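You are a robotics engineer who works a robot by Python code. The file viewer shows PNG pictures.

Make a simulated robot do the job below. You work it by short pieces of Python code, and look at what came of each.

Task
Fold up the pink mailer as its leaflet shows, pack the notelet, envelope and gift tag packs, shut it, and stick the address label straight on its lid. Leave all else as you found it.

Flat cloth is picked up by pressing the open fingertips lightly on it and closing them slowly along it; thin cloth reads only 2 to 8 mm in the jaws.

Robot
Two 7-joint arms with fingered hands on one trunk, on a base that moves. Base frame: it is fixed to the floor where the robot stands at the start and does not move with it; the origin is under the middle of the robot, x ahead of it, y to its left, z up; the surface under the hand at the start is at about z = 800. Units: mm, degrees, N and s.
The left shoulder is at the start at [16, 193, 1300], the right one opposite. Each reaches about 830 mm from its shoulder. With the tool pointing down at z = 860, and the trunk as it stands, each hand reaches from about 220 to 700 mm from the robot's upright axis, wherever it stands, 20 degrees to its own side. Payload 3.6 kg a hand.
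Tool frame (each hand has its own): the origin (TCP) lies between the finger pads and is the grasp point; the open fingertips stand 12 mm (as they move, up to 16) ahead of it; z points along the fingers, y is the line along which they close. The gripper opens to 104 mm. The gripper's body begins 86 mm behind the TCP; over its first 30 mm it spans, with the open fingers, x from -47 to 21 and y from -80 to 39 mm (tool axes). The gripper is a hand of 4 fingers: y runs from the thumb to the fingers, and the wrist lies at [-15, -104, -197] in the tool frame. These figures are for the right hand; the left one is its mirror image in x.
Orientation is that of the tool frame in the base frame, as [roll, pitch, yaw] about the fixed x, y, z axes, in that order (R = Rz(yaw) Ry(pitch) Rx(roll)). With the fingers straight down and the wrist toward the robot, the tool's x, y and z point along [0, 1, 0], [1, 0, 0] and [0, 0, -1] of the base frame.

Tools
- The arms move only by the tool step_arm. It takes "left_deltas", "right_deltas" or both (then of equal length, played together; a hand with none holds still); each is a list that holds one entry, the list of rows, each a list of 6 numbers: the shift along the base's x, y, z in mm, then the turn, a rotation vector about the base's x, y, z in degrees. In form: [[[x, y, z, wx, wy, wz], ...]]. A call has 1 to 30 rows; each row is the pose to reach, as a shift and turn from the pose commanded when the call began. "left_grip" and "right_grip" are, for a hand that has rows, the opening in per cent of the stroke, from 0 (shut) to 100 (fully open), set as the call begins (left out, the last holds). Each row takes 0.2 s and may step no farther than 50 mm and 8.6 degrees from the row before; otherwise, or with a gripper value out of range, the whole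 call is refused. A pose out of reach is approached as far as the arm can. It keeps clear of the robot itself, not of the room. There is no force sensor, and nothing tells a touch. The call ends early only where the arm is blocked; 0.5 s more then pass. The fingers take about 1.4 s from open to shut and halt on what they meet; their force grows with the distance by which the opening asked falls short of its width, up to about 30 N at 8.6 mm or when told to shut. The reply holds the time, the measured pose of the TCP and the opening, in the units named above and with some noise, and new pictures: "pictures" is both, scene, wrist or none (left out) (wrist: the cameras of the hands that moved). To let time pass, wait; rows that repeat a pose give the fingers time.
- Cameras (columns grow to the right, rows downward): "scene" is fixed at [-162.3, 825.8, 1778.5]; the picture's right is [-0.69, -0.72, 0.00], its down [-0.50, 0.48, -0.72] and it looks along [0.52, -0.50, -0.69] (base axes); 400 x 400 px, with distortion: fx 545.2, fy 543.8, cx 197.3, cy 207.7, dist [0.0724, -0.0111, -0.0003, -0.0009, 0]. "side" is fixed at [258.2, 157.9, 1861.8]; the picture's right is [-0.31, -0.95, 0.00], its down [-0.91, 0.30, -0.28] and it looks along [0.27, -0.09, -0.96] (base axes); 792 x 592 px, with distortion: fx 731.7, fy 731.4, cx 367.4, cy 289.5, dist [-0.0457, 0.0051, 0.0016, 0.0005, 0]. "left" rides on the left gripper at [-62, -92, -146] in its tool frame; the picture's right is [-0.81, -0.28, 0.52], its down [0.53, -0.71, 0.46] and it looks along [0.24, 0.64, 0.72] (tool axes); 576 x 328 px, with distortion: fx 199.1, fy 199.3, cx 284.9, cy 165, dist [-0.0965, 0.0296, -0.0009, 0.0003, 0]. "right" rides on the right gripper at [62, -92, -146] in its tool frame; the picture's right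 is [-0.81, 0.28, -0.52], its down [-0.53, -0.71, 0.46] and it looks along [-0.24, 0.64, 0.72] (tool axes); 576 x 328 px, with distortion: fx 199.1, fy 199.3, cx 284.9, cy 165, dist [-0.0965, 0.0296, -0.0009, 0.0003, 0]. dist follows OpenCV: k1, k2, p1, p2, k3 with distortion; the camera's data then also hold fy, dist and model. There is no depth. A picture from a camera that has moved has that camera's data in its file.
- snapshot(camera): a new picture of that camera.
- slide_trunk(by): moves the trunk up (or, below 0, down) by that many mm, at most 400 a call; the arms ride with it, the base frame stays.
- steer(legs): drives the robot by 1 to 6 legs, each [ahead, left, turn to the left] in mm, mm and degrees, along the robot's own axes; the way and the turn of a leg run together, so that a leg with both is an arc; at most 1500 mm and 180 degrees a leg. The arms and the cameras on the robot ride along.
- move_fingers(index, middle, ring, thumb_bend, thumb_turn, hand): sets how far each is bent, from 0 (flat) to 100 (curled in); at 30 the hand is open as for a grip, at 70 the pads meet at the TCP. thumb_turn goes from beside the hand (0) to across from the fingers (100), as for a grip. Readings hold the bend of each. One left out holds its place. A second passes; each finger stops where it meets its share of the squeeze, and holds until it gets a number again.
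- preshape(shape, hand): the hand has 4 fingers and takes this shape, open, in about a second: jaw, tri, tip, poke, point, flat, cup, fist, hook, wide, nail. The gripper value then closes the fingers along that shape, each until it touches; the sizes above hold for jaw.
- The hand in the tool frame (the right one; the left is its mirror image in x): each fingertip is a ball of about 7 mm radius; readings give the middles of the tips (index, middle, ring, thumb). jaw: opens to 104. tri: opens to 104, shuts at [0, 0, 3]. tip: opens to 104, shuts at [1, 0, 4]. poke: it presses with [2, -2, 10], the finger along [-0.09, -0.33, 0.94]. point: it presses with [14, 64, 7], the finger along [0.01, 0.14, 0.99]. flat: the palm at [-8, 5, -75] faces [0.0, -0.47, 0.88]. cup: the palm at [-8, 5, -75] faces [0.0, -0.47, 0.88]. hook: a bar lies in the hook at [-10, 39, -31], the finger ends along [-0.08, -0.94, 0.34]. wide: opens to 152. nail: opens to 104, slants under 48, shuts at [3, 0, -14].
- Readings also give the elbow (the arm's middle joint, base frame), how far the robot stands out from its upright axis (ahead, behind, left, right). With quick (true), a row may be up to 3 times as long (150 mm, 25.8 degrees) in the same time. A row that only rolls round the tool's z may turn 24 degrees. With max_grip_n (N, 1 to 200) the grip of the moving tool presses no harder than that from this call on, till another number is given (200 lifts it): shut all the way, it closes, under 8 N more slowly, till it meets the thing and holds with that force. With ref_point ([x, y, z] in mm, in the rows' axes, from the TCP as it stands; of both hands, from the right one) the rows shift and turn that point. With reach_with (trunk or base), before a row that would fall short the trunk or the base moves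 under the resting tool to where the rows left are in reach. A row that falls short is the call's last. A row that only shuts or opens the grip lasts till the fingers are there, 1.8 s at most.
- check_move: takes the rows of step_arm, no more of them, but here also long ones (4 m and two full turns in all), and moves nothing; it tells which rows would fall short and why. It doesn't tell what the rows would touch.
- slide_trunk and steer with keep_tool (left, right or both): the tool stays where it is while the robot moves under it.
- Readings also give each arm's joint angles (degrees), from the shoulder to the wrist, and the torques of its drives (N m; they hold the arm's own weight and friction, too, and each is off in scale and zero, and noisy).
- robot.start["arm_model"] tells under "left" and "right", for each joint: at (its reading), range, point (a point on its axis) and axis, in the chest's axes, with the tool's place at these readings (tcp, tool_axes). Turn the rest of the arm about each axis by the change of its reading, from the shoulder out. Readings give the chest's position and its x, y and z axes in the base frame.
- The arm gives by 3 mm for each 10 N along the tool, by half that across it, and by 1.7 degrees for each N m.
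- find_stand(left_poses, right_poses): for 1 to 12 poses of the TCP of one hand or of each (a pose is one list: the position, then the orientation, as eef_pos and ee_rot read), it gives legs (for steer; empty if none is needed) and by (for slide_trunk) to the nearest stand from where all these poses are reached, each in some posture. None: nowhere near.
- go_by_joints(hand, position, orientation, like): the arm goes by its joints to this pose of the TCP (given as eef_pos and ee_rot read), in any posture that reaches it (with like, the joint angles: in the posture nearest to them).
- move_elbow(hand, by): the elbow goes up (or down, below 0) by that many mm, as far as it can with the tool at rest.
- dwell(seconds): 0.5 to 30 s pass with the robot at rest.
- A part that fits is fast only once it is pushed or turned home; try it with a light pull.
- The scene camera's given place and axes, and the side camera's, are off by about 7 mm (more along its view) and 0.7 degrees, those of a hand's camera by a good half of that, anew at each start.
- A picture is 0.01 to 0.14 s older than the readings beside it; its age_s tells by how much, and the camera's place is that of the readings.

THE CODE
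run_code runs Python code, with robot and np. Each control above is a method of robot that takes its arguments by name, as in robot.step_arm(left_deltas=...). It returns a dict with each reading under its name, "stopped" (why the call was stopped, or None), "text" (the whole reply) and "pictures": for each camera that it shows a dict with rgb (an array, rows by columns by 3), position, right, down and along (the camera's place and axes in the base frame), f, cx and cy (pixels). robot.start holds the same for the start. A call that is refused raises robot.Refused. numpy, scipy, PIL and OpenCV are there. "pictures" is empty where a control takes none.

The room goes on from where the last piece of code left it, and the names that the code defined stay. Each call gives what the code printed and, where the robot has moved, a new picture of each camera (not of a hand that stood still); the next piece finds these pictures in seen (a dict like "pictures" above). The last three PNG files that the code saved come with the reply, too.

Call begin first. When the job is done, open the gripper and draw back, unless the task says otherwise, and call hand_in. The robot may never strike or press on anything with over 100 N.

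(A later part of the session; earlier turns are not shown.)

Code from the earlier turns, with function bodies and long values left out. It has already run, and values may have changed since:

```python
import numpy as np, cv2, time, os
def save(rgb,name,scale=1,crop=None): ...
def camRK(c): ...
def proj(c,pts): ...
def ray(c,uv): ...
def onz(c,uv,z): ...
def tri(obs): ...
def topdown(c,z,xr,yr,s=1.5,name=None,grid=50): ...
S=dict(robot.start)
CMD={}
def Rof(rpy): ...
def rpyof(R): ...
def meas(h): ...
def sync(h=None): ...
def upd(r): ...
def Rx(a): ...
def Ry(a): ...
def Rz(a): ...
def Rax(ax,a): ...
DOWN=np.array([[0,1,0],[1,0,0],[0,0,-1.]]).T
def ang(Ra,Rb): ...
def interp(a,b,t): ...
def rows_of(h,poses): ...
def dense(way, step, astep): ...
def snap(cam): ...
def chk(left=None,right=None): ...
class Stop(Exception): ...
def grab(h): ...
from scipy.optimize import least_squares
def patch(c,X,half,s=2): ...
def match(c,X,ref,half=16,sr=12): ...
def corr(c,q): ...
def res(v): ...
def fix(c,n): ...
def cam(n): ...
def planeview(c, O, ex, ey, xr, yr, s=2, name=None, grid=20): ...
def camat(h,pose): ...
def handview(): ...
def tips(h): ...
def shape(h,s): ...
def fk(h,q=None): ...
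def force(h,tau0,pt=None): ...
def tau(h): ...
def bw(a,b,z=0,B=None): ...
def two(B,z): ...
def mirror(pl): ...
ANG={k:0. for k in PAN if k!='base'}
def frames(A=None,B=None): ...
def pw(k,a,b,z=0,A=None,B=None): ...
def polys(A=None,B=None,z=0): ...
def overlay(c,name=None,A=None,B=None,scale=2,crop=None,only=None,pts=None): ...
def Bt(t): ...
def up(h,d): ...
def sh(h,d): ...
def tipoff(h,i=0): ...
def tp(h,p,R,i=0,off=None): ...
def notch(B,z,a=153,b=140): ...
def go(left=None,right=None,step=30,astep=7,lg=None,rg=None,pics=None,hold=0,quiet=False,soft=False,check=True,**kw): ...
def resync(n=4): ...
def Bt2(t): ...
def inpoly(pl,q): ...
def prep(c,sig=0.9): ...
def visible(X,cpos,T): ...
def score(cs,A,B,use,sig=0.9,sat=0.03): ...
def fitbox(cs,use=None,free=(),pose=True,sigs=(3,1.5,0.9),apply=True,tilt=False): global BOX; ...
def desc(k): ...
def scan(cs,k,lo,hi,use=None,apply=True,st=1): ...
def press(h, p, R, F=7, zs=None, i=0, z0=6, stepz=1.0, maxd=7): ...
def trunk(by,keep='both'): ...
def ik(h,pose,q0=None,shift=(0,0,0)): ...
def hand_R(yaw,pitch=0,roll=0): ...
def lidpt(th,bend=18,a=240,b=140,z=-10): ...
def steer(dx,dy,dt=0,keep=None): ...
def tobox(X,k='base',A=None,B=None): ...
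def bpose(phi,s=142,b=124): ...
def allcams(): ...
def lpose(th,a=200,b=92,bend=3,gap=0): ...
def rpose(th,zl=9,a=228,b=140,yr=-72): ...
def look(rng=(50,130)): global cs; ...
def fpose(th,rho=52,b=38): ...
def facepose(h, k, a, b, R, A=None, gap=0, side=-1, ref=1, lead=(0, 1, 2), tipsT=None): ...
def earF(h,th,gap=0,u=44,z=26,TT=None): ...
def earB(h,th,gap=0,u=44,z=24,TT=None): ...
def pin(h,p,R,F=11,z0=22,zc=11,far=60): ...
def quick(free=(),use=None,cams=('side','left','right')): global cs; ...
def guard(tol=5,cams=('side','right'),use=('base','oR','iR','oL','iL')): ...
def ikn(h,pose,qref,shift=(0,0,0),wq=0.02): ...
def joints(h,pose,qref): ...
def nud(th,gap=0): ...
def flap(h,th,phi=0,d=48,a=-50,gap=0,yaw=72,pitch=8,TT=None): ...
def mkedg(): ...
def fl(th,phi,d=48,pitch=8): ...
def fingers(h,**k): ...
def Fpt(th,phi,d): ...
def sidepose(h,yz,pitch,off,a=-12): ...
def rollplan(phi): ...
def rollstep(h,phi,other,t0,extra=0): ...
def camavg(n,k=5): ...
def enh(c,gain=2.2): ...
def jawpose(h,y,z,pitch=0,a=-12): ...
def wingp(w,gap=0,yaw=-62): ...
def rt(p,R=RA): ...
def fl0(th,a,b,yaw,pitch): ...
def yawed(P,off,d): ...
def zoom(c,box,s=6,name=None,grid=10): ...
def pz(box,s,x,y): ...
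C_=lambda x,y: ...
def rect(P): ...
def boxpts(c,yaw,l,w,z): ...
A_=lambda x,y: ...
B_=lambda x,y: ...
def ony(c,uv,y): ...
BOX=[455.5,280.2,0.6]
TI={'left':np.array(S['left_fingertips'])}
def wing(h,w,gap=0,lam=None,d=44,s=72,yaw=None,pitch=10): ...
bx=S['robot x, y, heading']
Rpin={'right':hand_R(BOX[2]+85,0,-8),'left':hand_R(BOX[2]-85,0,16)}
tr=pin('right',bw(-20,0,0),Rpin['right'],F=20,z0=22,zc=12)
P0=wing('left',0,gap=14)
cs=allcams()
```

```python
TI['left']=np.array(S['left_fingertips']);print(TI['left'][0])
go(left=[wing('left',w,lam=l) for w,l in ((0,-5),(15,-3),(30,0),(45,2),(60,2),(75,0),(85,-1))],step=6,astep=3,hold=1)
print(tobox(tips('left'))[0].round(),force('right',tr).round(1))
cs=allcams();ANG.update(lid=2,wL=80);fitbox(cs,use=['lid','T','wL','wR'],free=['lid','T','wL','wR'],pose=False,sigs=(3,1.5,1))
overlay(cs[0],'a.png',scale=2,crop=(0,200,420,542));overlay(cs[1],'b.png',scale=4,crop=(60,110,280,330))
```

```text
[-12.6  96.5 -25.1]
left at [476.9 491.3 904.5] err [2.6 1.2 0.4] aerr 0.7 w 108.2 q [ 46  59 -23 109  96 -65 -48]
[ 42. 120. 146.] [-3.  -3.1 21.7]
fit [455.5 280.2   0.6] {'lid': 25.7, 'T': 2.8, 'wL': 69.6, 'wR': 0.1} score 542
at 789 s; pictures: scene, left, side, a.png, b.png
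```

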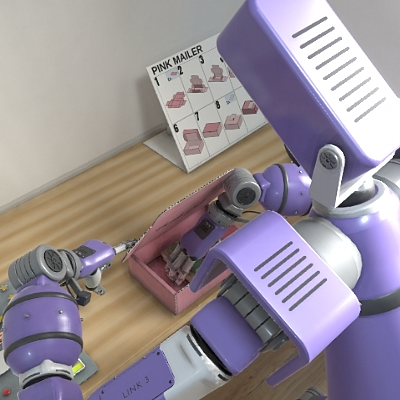

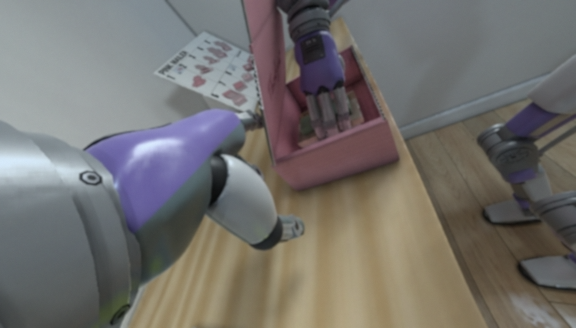

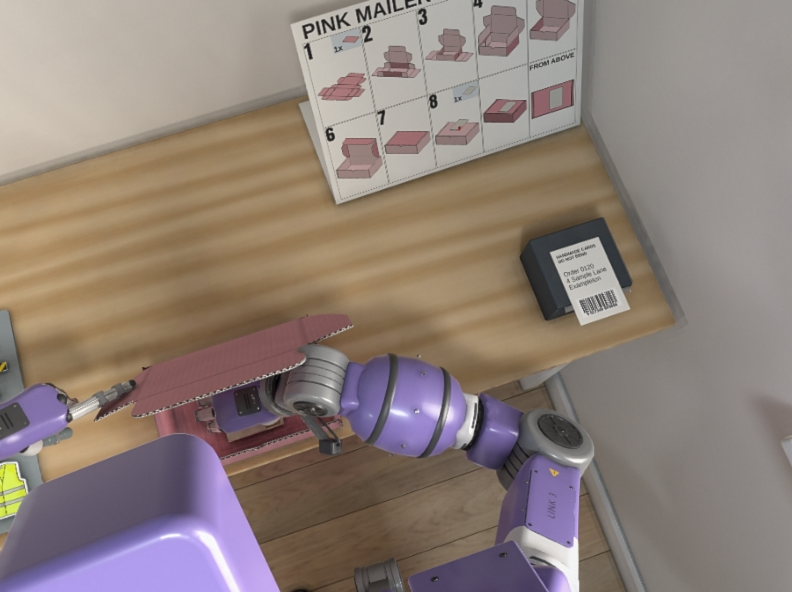

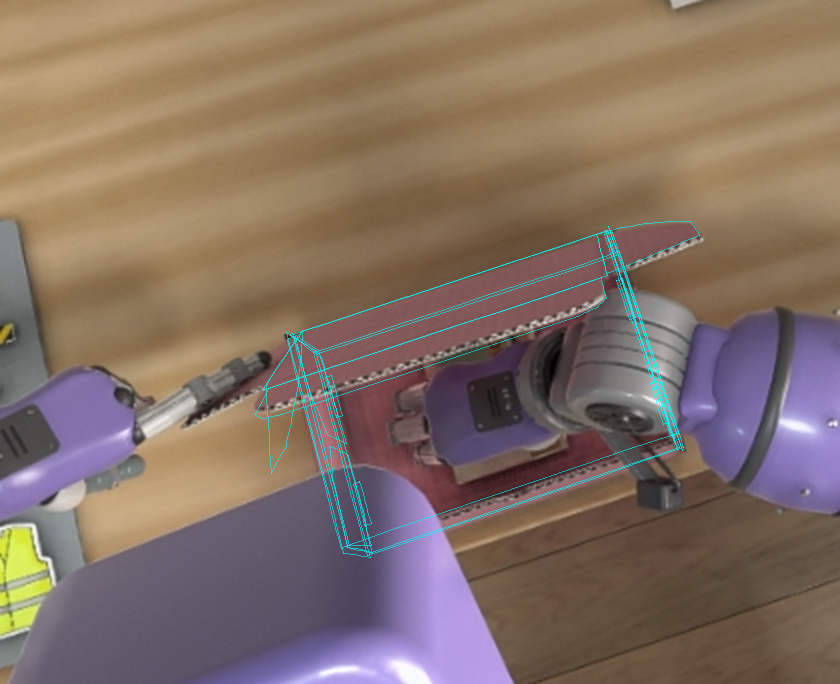

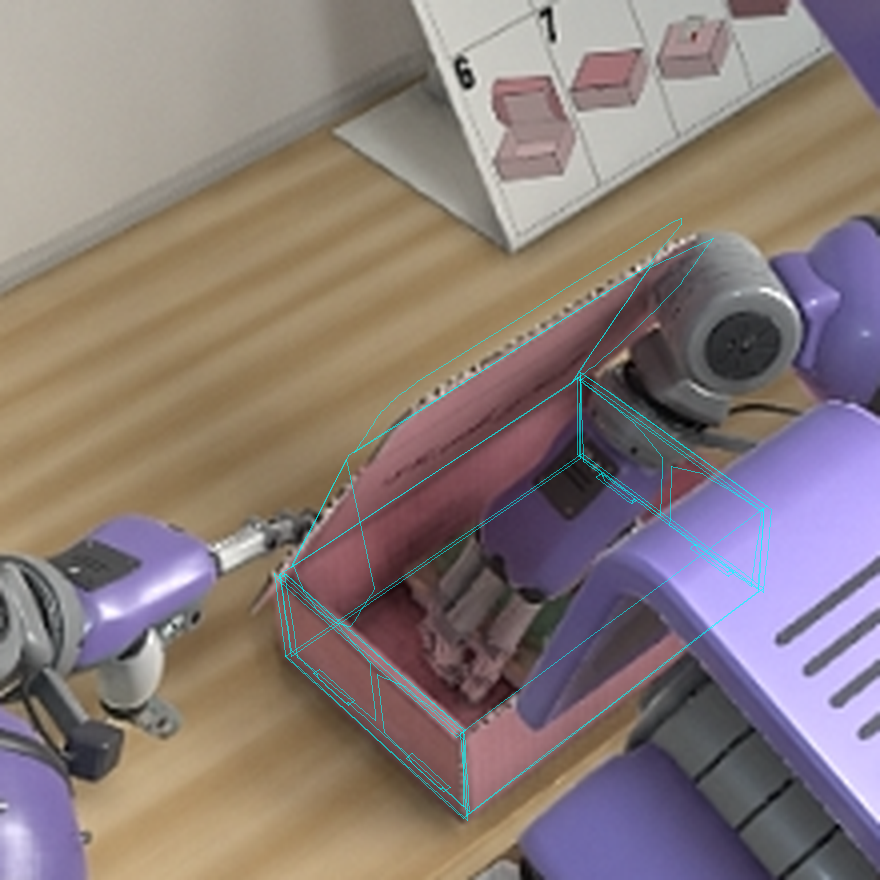

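```python
go(left=[wing('left',w,lam=l) for w,l in ((60,2),(30,0),(10,-2))]+[wing('left',0,gap=16,lam=-3,d=50)],step=8,astep=3,hold=1)
go(right=(bw(-20,0,22),Rpin['right']),step=6,quiet=True)
Rpin['right']=hand_R(BOX[2]+90,0,0)
go(right=(bw(8,0,22),Rpin['right']),step=6,astep=2,quiet=True)
tr=pin('right',bw(8,0,0),Rpin['right'],F=20,z0=22,zc=9)
cs=allcams();ANG.update(lid=2,wL=8);fitbox(cs,use=['base','F','oL','oR','lid','T','wL','wR'],free=['lid','T','wL','wR'],pose=True,sigs=(3,1.5,1))
overlay(cs[0],'a.png',scale=2,crop=(0,200,420,542))
```

```text
left at [566.  530.5 899.5] err [ 2.4  0.7 -1.9] aerr 0.2 w 105.5 q [ 69  44 -30  72  98 -87 -74]
pin right z -1.0 [-0.5 -2.6 20.3]
fit [457.1 279.2   1.6] {'lid': 9.6, 'T': -2.1, 'wL': 1.8, 'wR': 2.5} score 1432
at 803 s; pictures: scene, right, left, side, a.png
```

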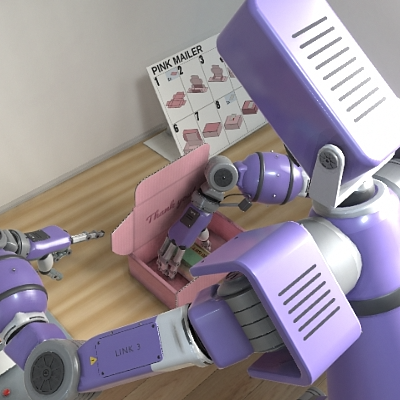

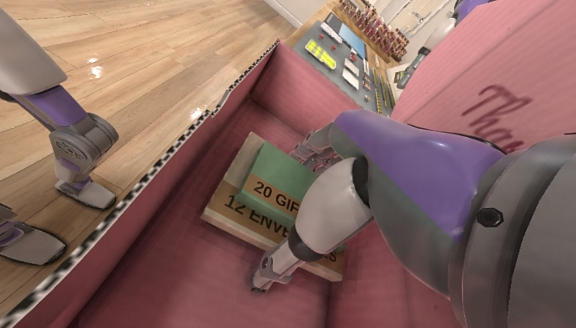

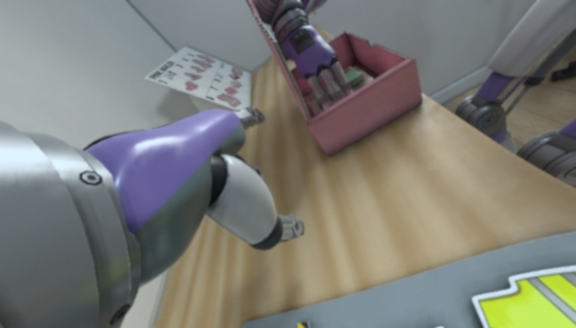

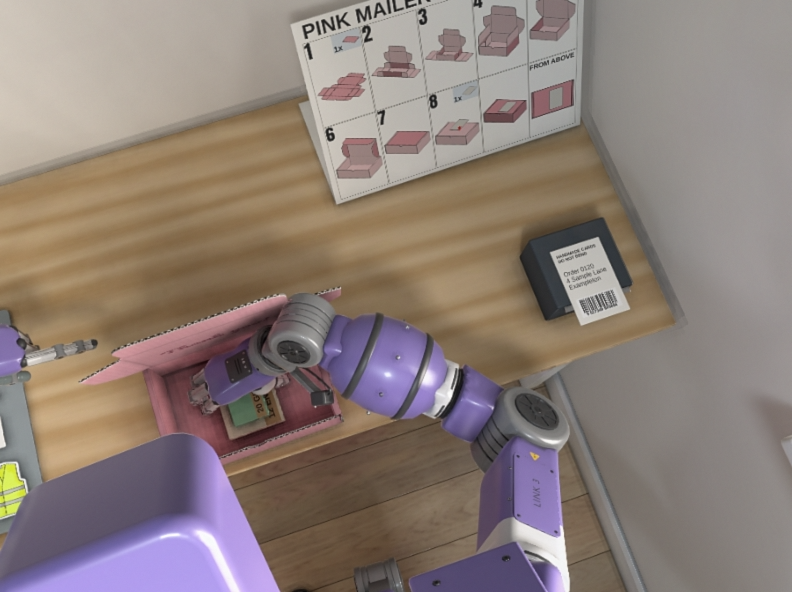

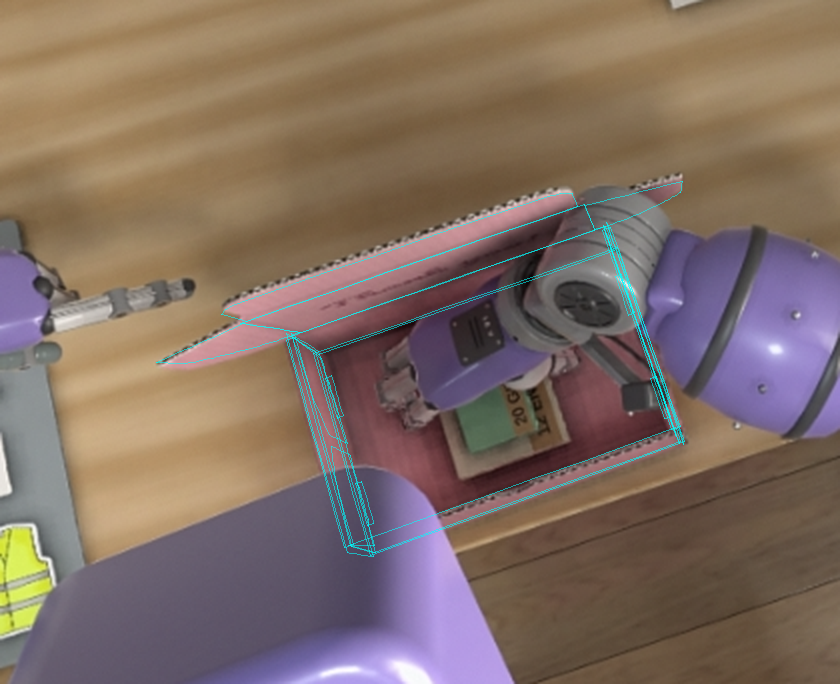

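```python
go(right=(bw(8,0,20),Rpin['right']),step=6,quiet=True)
Rpin['right']=hand_R(BOX[2]+90,0,4)
go(right=(bw(12,0,20),Rpin['right']),step=3,astep=1,quiet=True)
tr=pin('right',bw(12,0,0),Rpin['right'],F=20,z0=20,zc=8)
cs=allcams();ANG.update(lid=3,wL=2);fitbox(cs,use=['base','F','oL','oR','lid','T','wL','wR'],free=['lid','T','wL','wR'],pose=True,sigs=(3,1.5,1))
overlay(cs[0],'a.png',scale=2,crop=(0,200,420,542));overlay(cs[2],'b.png',scale=2)
```

```text
pin right z -0.1 [-2.1 -3.8 19.1]
fit [468.3 276.    5.3] {'lid': 7.5, 'T': 4.5, 'wL': 0.2, 'wR': -1.2} score 1337
at 815 s; pictures: scene, right, side, a.png, b.png
```

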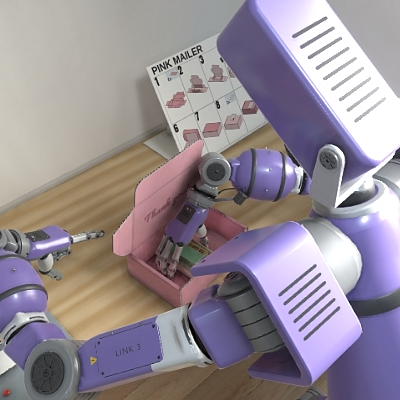

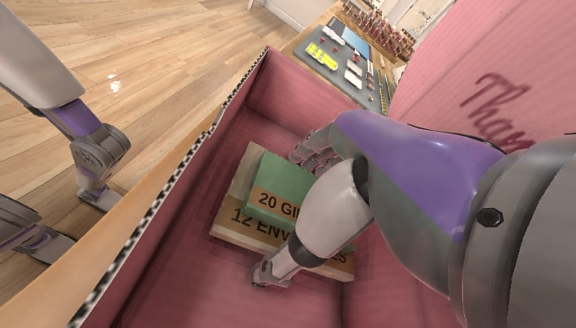

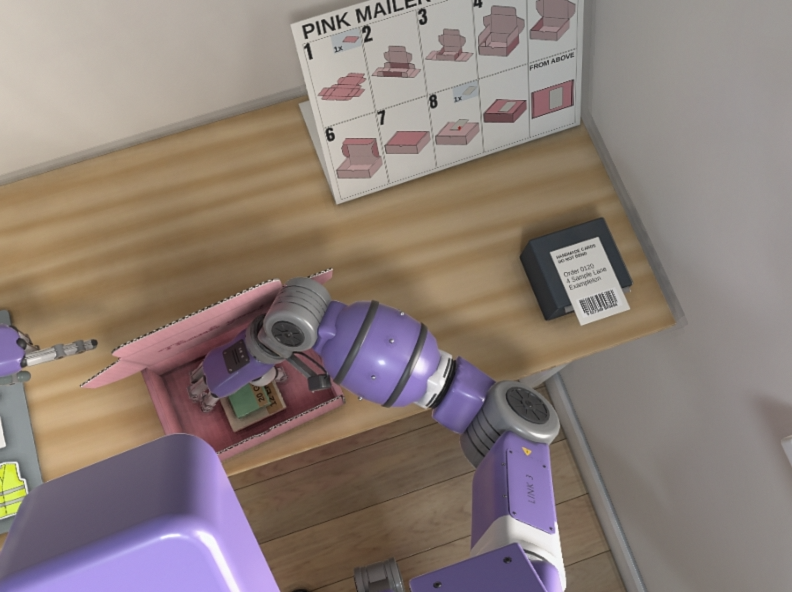

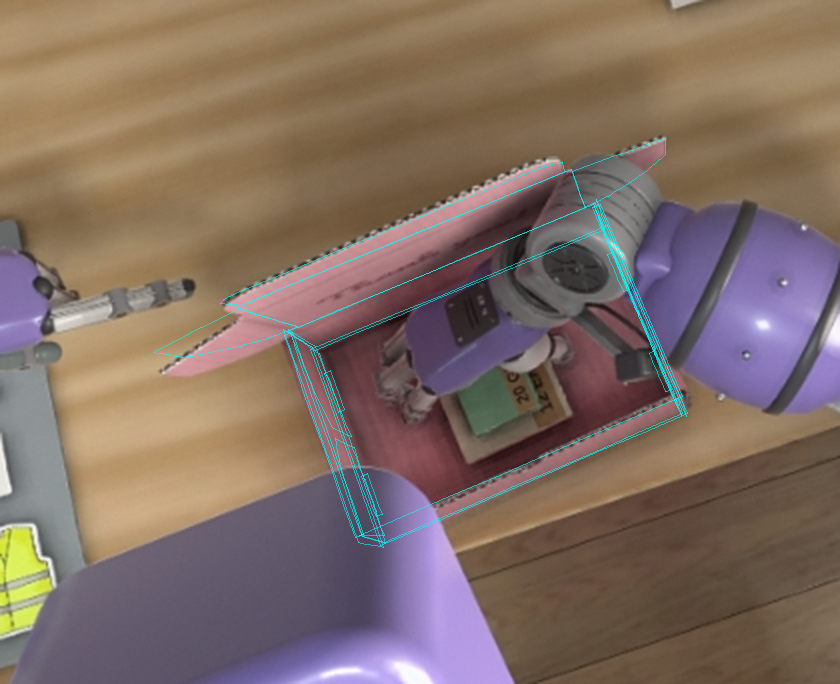

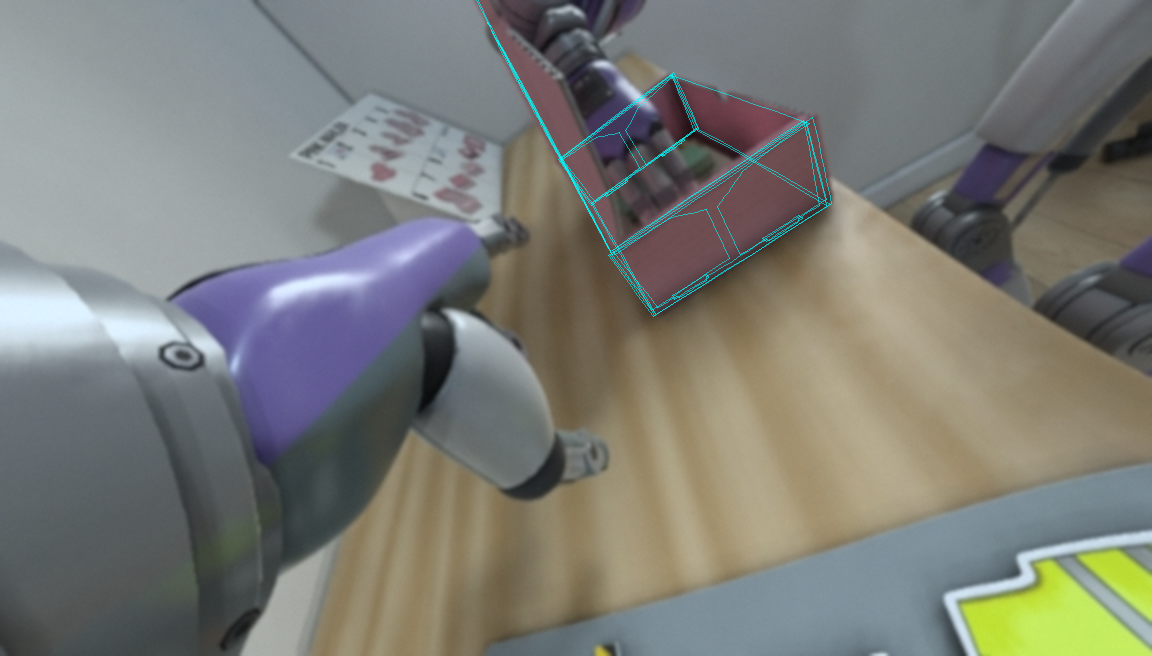

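```python
p,R=CMD['right'];R2=Rz(1.6+90)@Rx(8.5)@DOWN
go(right=(p+[0,0,0.8],R2),step=1,astep=1,hold=1);print(force('right',tr).round(1))
cs=allcams();ANG.update(lid=3,wL=10,T=3)
fitbox(cs,use=['base','F','oL','oR','iR','iL','B'],free=[],pose=True,sigs=(3,1.5,1))
fitbox(cs,use=['lid','T','wL','wR'],free=['lid','T','wL','wR'],pose=False,sigs=(3,1.5,1))
fitbox(cs,free=['lid','T','wL','wR','F'],pose=True,sigs=(1.5,1))
overlay(cs[0],'a.png',scale=2,crop=(0,200,420,542));overlay(cs[2],'b.png',scale=2)
```

```text
right at [469.8 280.8 813.8] err [0.7 1.2 9.8] aerr 2.0 w 91.2 q [ 65  25 -50  90  78 -76 -46]
[-1.3 -4.  19.1]
fit [474.1 277.1  10.3] {} score 1010
fit [474.1 277.1  10.3] {'lid': 17.2, 'T': 0.1, 'wL': -13.3, 'wR': 3.0} score 499
fit [474.3 277.3  10.2] {'lid': 17.4, 'T': 0.3, 'wL': -12.4, 'wR': 3.6, 'F': 90.4} score 1837
at 820 s; pictures: scene, right, side, a.png, b.png
```

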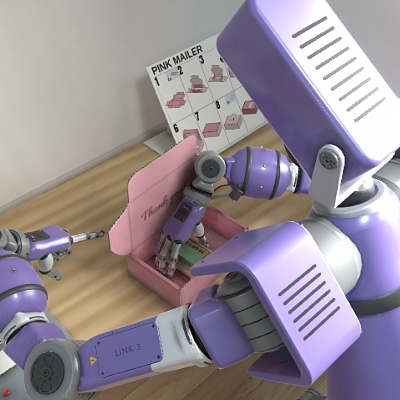

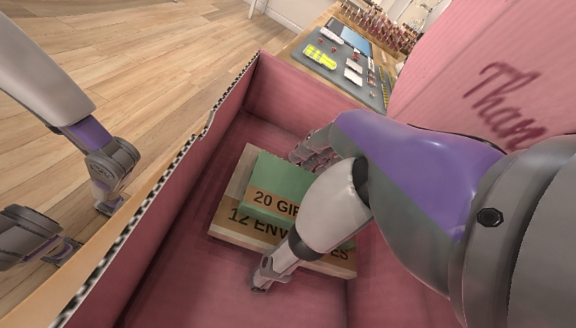

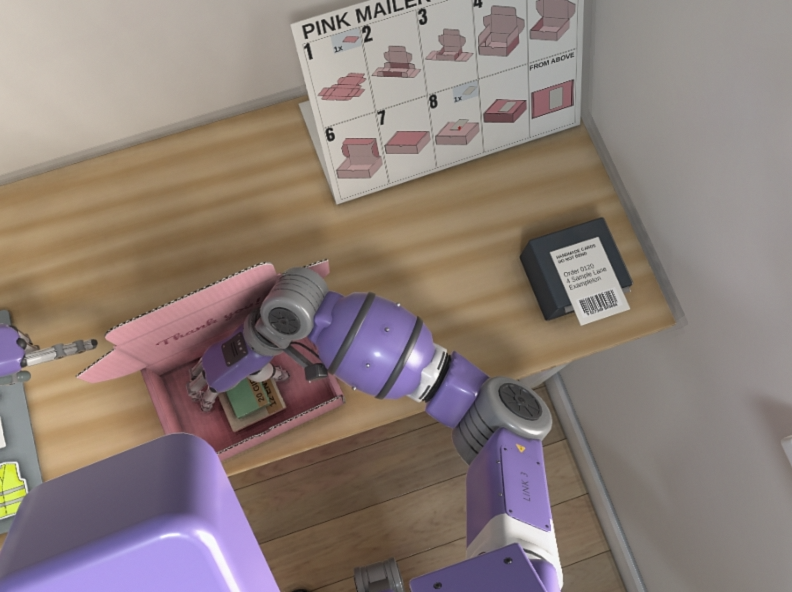

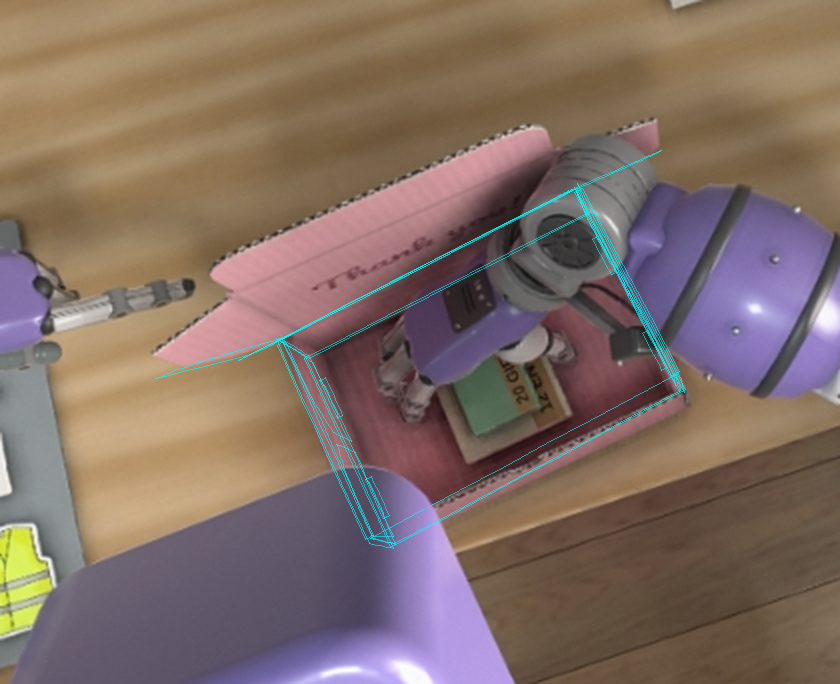

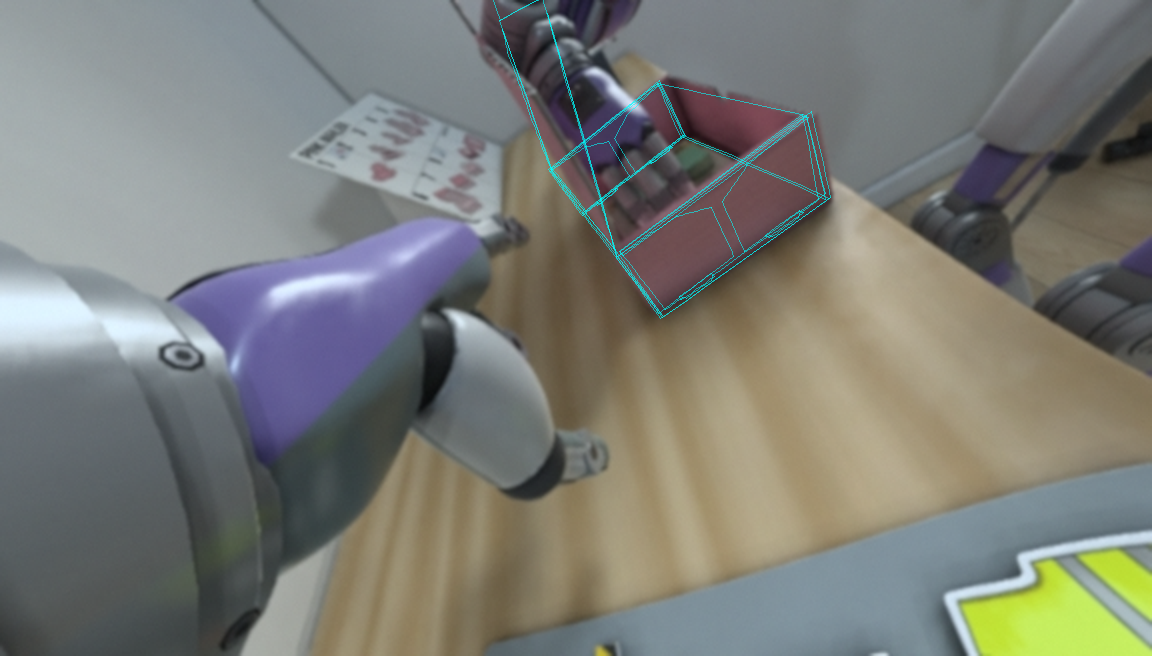

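```python
sd=camavg('side',3);sc=camavg('scene',3)
zoom(sd,(60,245,360,470),4,'a.png',grid=20);zoom(sc,(90,120,270,320),5,'b.png',grid=20)
```

```text
at 820 s; pictures: a.png, b.png
```

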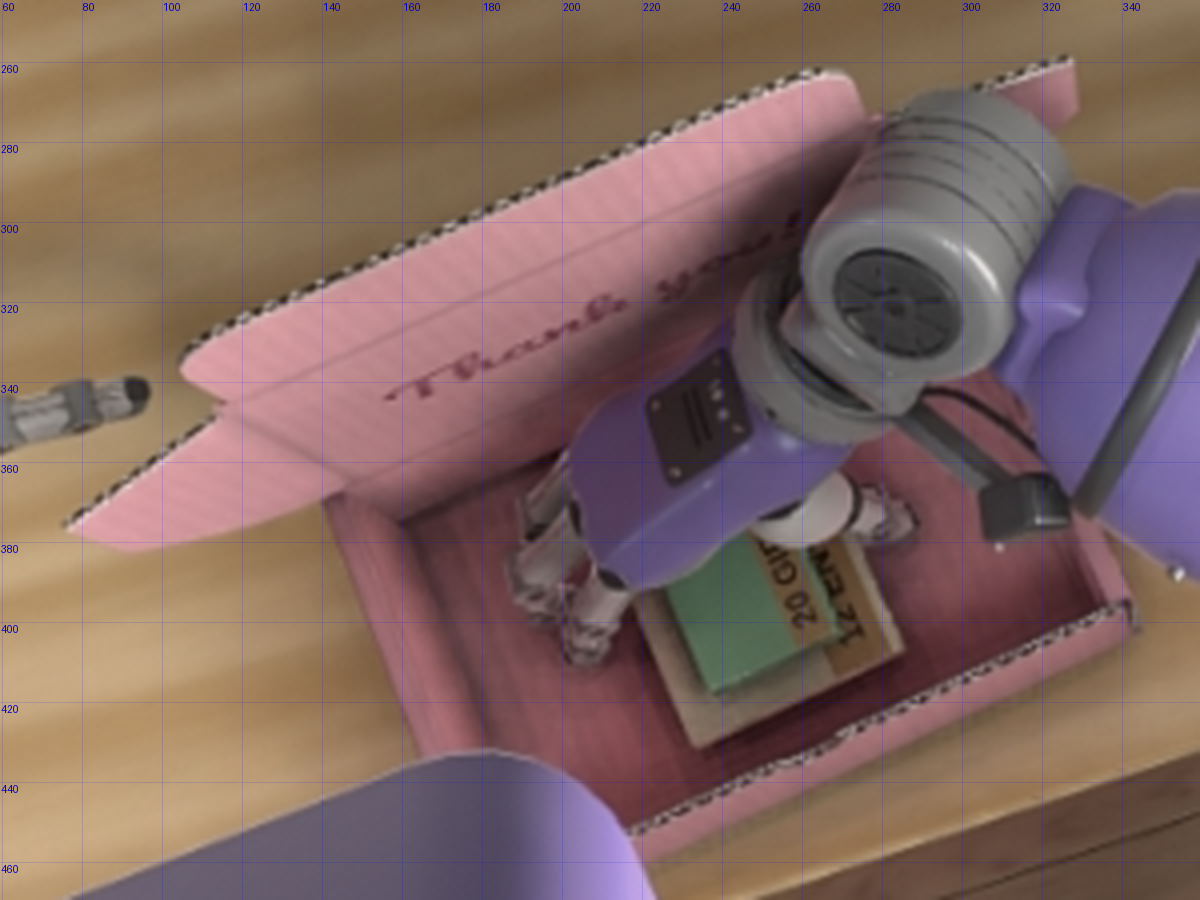

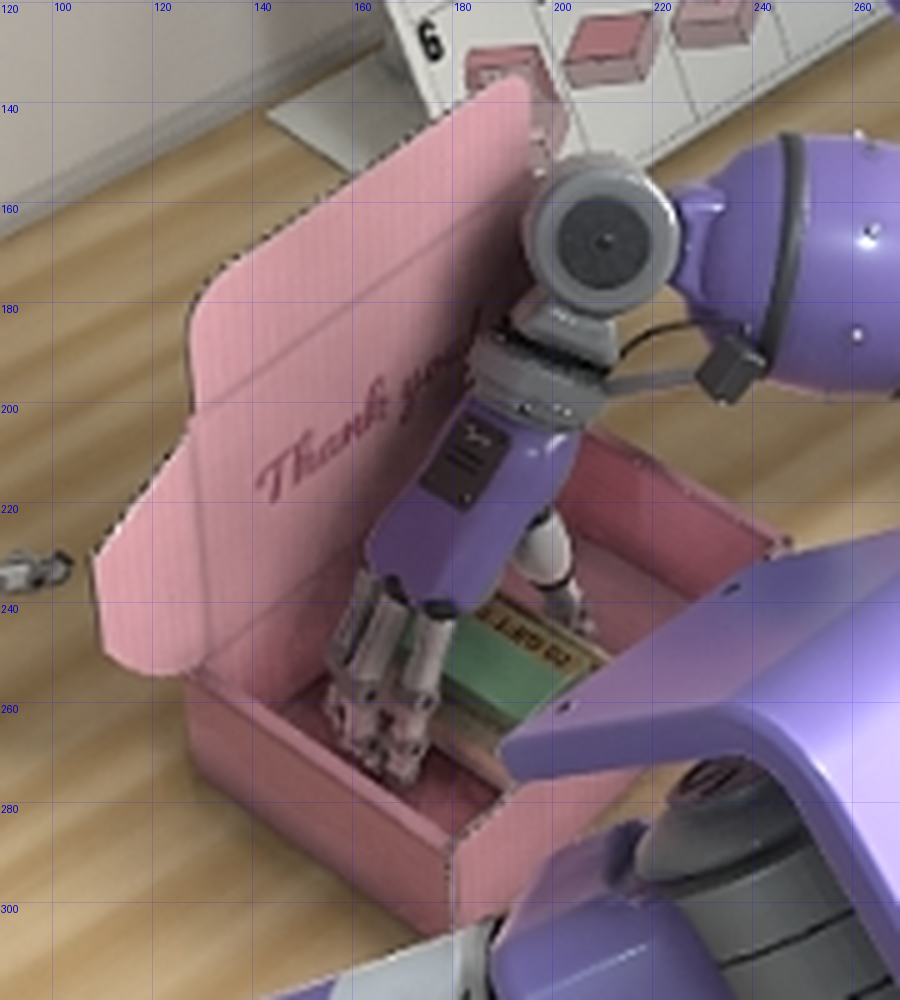

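```python
def ptfit(obs,free=(),pose=True):
    global BOX
    nb=3 if pose else 0;v0=np.array(list(BOX[:nb])+[ANG[k] for k in free],float)
    def f(v):
        B=list(v[:3]) if pose else BOX;T=frames(dict(zip(free,v[nb:])),B);r=[]
        for c,k,ab,uv in obs:
            R,t=T[k];X=t+R@np.array([ab[0],ab[1],ab[2] if len(ab)>2 else -1.4]);r+=list(np.ravel(proj(c,X[None]))-np.array(uv))
        return np.r_[r,0.002*(v-v0)]
    o=least_squares(f,v0);v=o.x
    if pose: BOX=[float(x) for x in v[:3]]
    ANG.update(dict(zip(free,map(float,v[nb:]))));print('ptfit',np.round(BOX,1),{k:round(ANG[k],1) for k in free},'res',o.fun[:2*len(obs)].round(1))
A_=lambda x,y:pz((60,245),4,x,y);B_=lambda x,y:pz((90,120),5,x,y)
ANG.update(lid=0,T=0,wL=10,wR=0,F=91)
obs=[(sd,'F',(-147,-115),A_(1128,603)),(sd,'base',(76.5,118,71),A_(325,503)),(sd,'F',(-147,0),A_(843,736)),(sd,'base',(75,110.5,0),A_(401,523)),
(sd,'wL',(268,169),A_(65,527)),(sd,'wR',(268,-169),A_(1073,60)),(sd,'lid',(297,103),A_(225,404)),
(sc,'F',(-147,115),B_(452,850)),(sc,'base',(-78,119,-3),B_(450,937)),(sc,'base',(78,119,-3),B_(192,765)),(sc,'wL',(268,169),B_(93,558)),(sc,'lid',(297,103),B_(194,415))]
ptfit(obs,['lid','wL','wR','F'])
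scan([sd,sc],'T',-15,20)
overlay(sd,'a.png',scale=2,crop=(0,200,420,542));overlay(cam('left'),'b.png',scale=2)
```

```text
ptfit [473.5 273.1   8.6] {'lid': 3.8, 'wL': 4.4, 'wR': 8.5, 'F': 87.0} res [ 0.8 -2.5 -0.3 -3.1 -4.7  2.8  0.2 -0.7  0.3 -0.2 -0.6  0.2  1.6 -0.7
  3.1 -0.7  2.2  3.1  1.3  2.4 -0.4  0.7  0.1  0.1]
scan T [(2.0, 151.4), (20.0, 81.2)]
at 820 s; pictures: a.png, b.png
```

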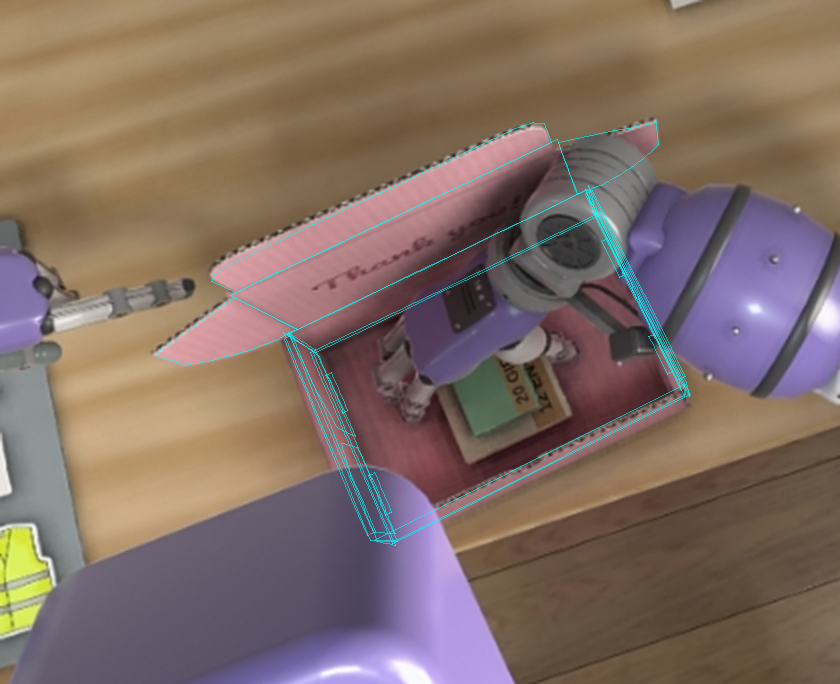

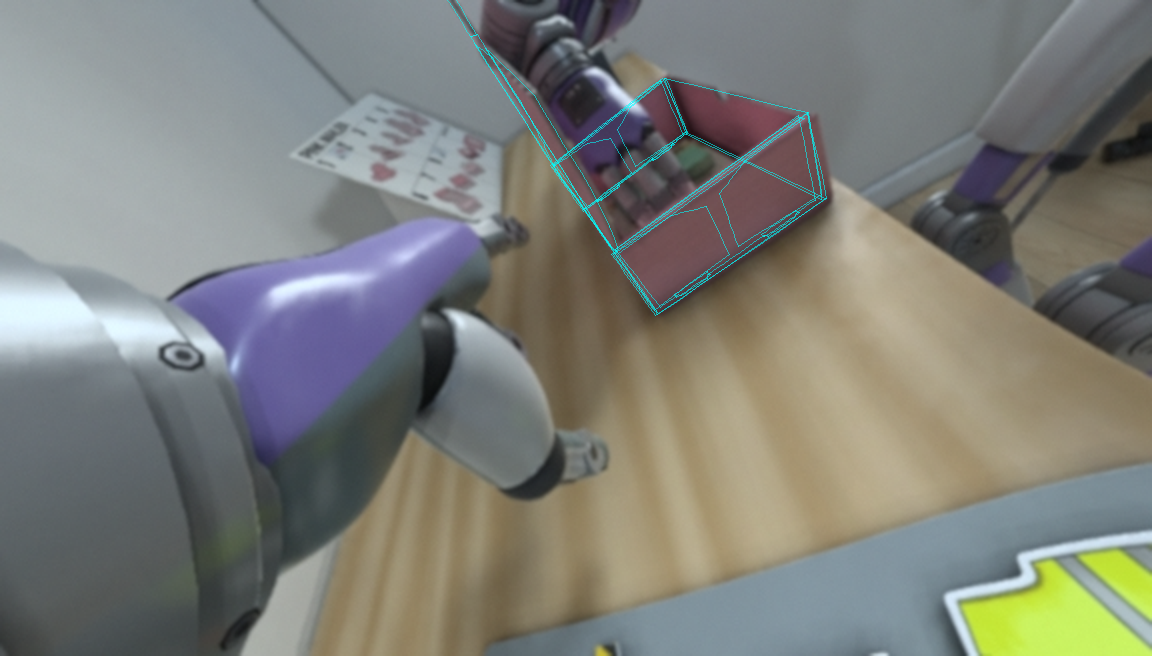

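```python
ANG['F']=91
ptfit([obs[i] for i in (0,1,3,7,8,9)],[])
ptfit([obs[i] for i in (4,5,6,10,11)],['lid','wL','wR'],pose=False)
scan([sd,sc],'T',-15,20)
overlay(sd,'a.png',scale=3,crop=(60,245,360,470));overlay(cam('left'),'b.png',scale=3,crop=(200,0,450,180));overlay(cam('right'),'c.png',scale=2)
```

```text
ptfit [469.8 274.2   7.2] {} res [-1.1 -0.5 -0.  -2.8  0.5 -0.2  0.4 -0.8  1.3  4.3  1.6  2.4]
ptfit [469.8 274.2   7.2] {'lid': 3.5, 'wL': 5.7, 'wR': 2.4} res [ 0.4 -0.2 -0.1  0.   1.6 -0.7 -0.3  0.7  0.1  0.1]
scan T [(1.0, 162.5), (17.0, 79.8)]
at 820 s; pictures: a.png, b.png, c.png
```

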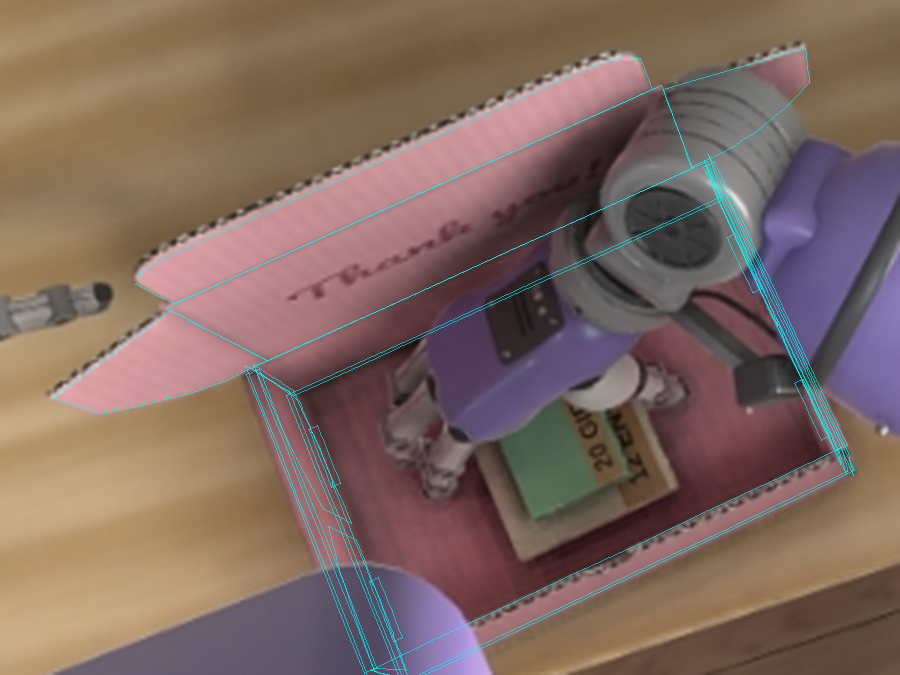

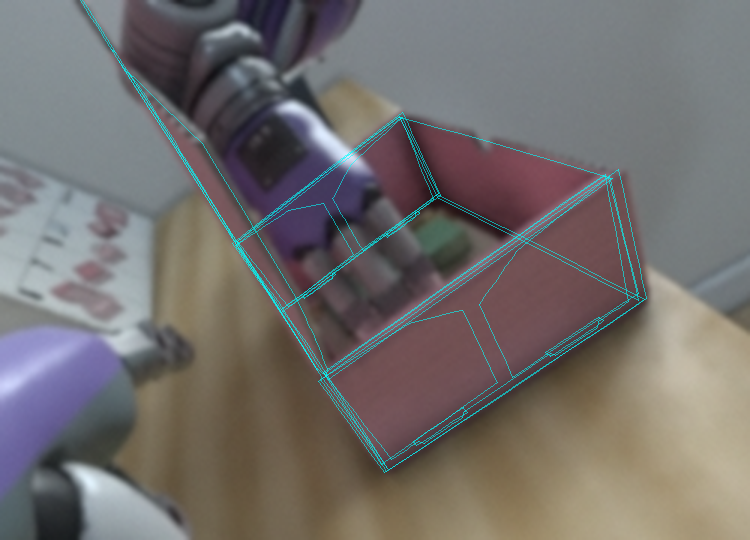

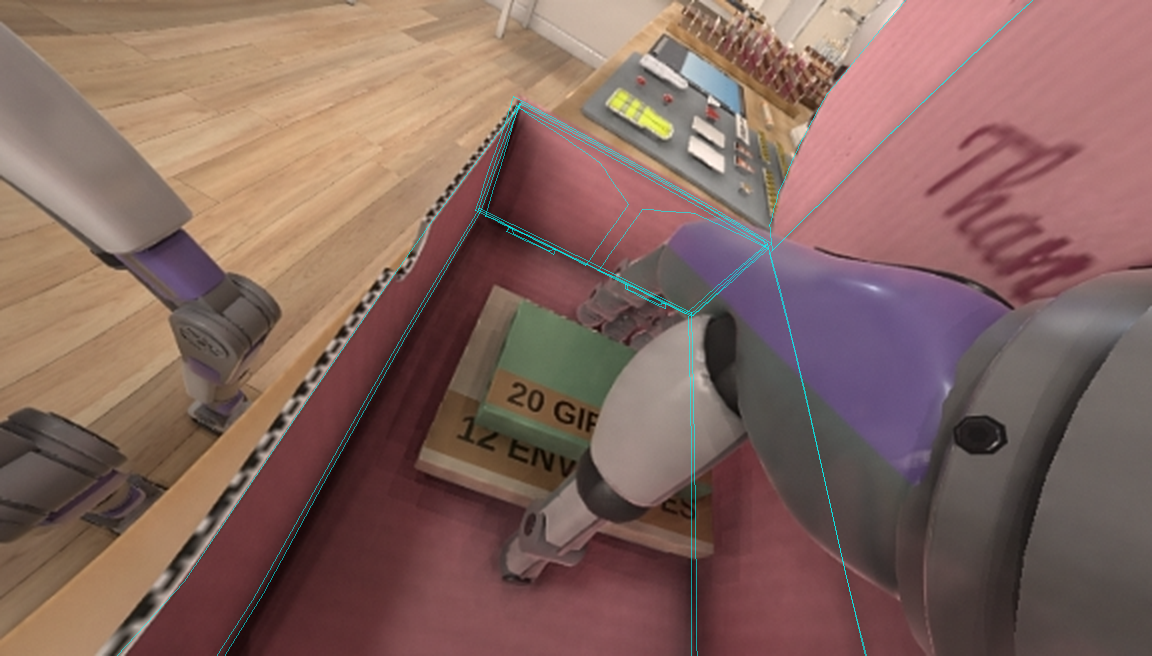

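```python
BOX=[469.2,274.6,7.0];ANG.update(lid=3.5,T=1,wL=6,wR=2)
TI['left']=np.array(S['left_fingertips'])
go(left=wing('left',5,gap=6,d=46),step=8,astep=3,quiet=True)
go(left=[wing('left',w,d=46) for w in (8,20,35,50,65,75,85)],step=6,astep=3,hold=1)
print(tobox(tips('left'))[0].round(),force('right',tr).round(1))
cs=allcams();ANG.update(wL=82)
overlay(cs[0],'a.png',scale=3,crop=(60,245,360,470));overlay(cs[1],'b.png',scale=4,crop=(60,110,280,330))
```

```text
left at [456.8 485.4 901.6] err [ 0.2  1.3 -0.2] aerr 0.2 w 110.1 q [ 38  64 -21 117  92 -57 -40]
[ 32. 119. 145.] [ 0.5 -1.4 17.9]
at 828 s; pictures: scene, left, side, a.png, b.png
```

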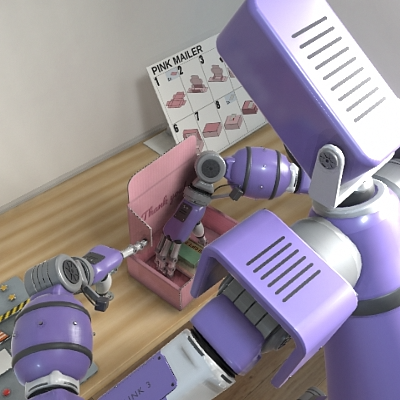

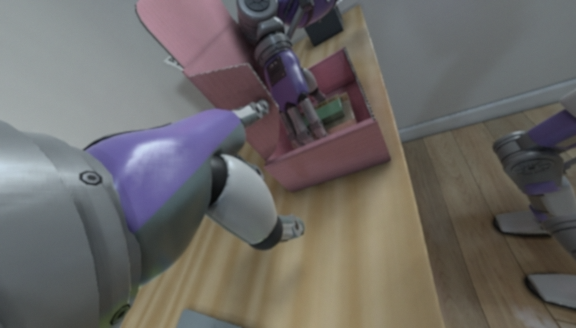

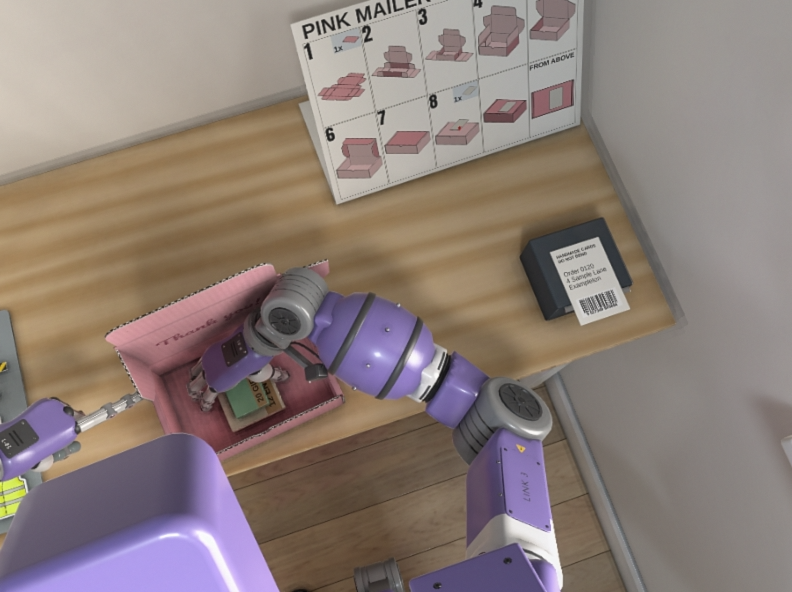

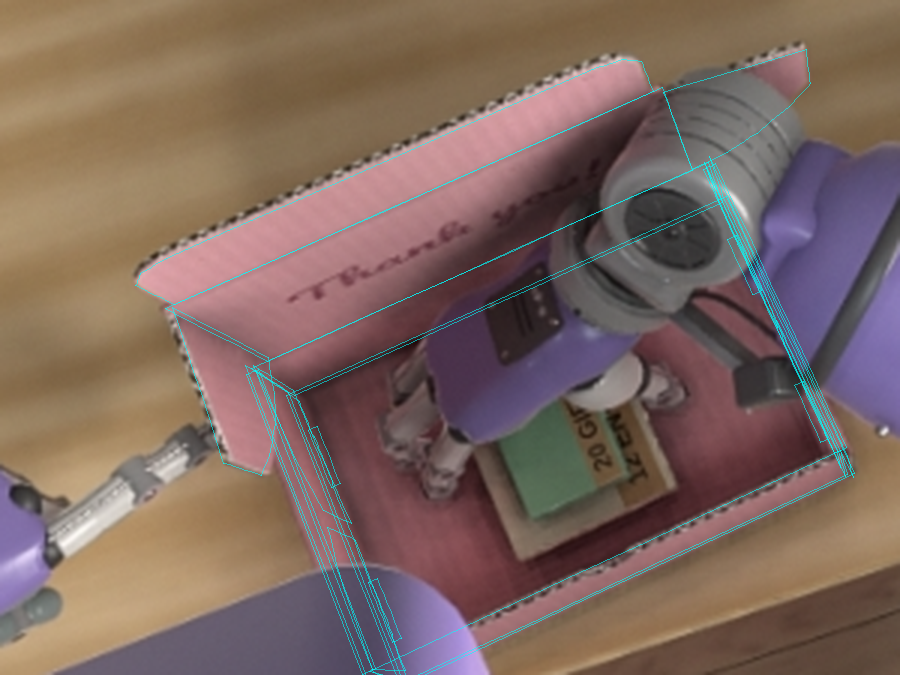

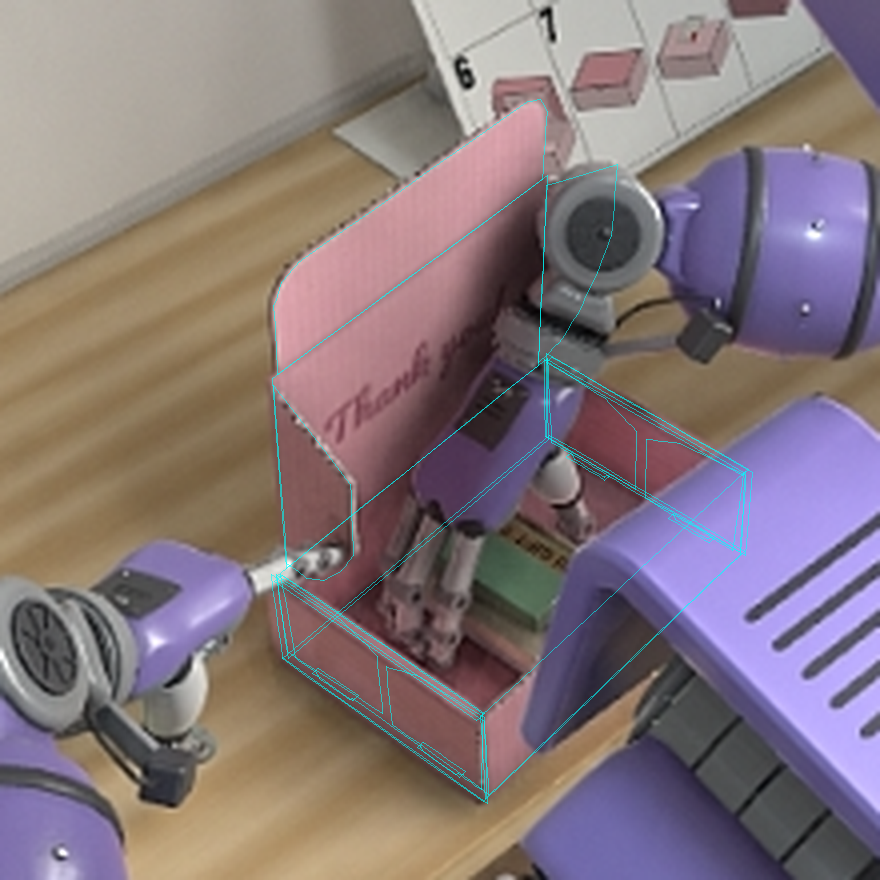

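```python
def lidfit(cs,free=('lid','T','wL','wR'),sigs=(2,1)): fitbox(cs,use=['lid','T','wL','wR'],free=list(free),pose=False,sigs=sigs)
go(left=[wing('left',w,d=d) for w,d in ((95,45),(105,44),(115,43),(125,42))],step=4,astep=3,hold=1)
print(tobox(tips('left'))[0].round(),force('right',tr).round(1))
cs=allcams();ANG.update(wL=118,lid=0);lidfit(cs)
overlay(cs[0],'a.png',scale=3,crop=(60,245,360,470))
```

```text
left at [456.9 453.1 901.4] err [-0.6  0.7 -0.7] aerr 0.4 w 103.6 q [ 40  60 -24 122  80 -55 -25]
[ 26.  91. 137.] [ 0.5 -1.5 19.3]
fit [469.2 274.6   7. ] {'lid': -0.5, 'T': 0.9, 'wL': 119.9, 'wR': 3.6} score 361
at 833 s; pictures: scene, right, left, side, a.png
```

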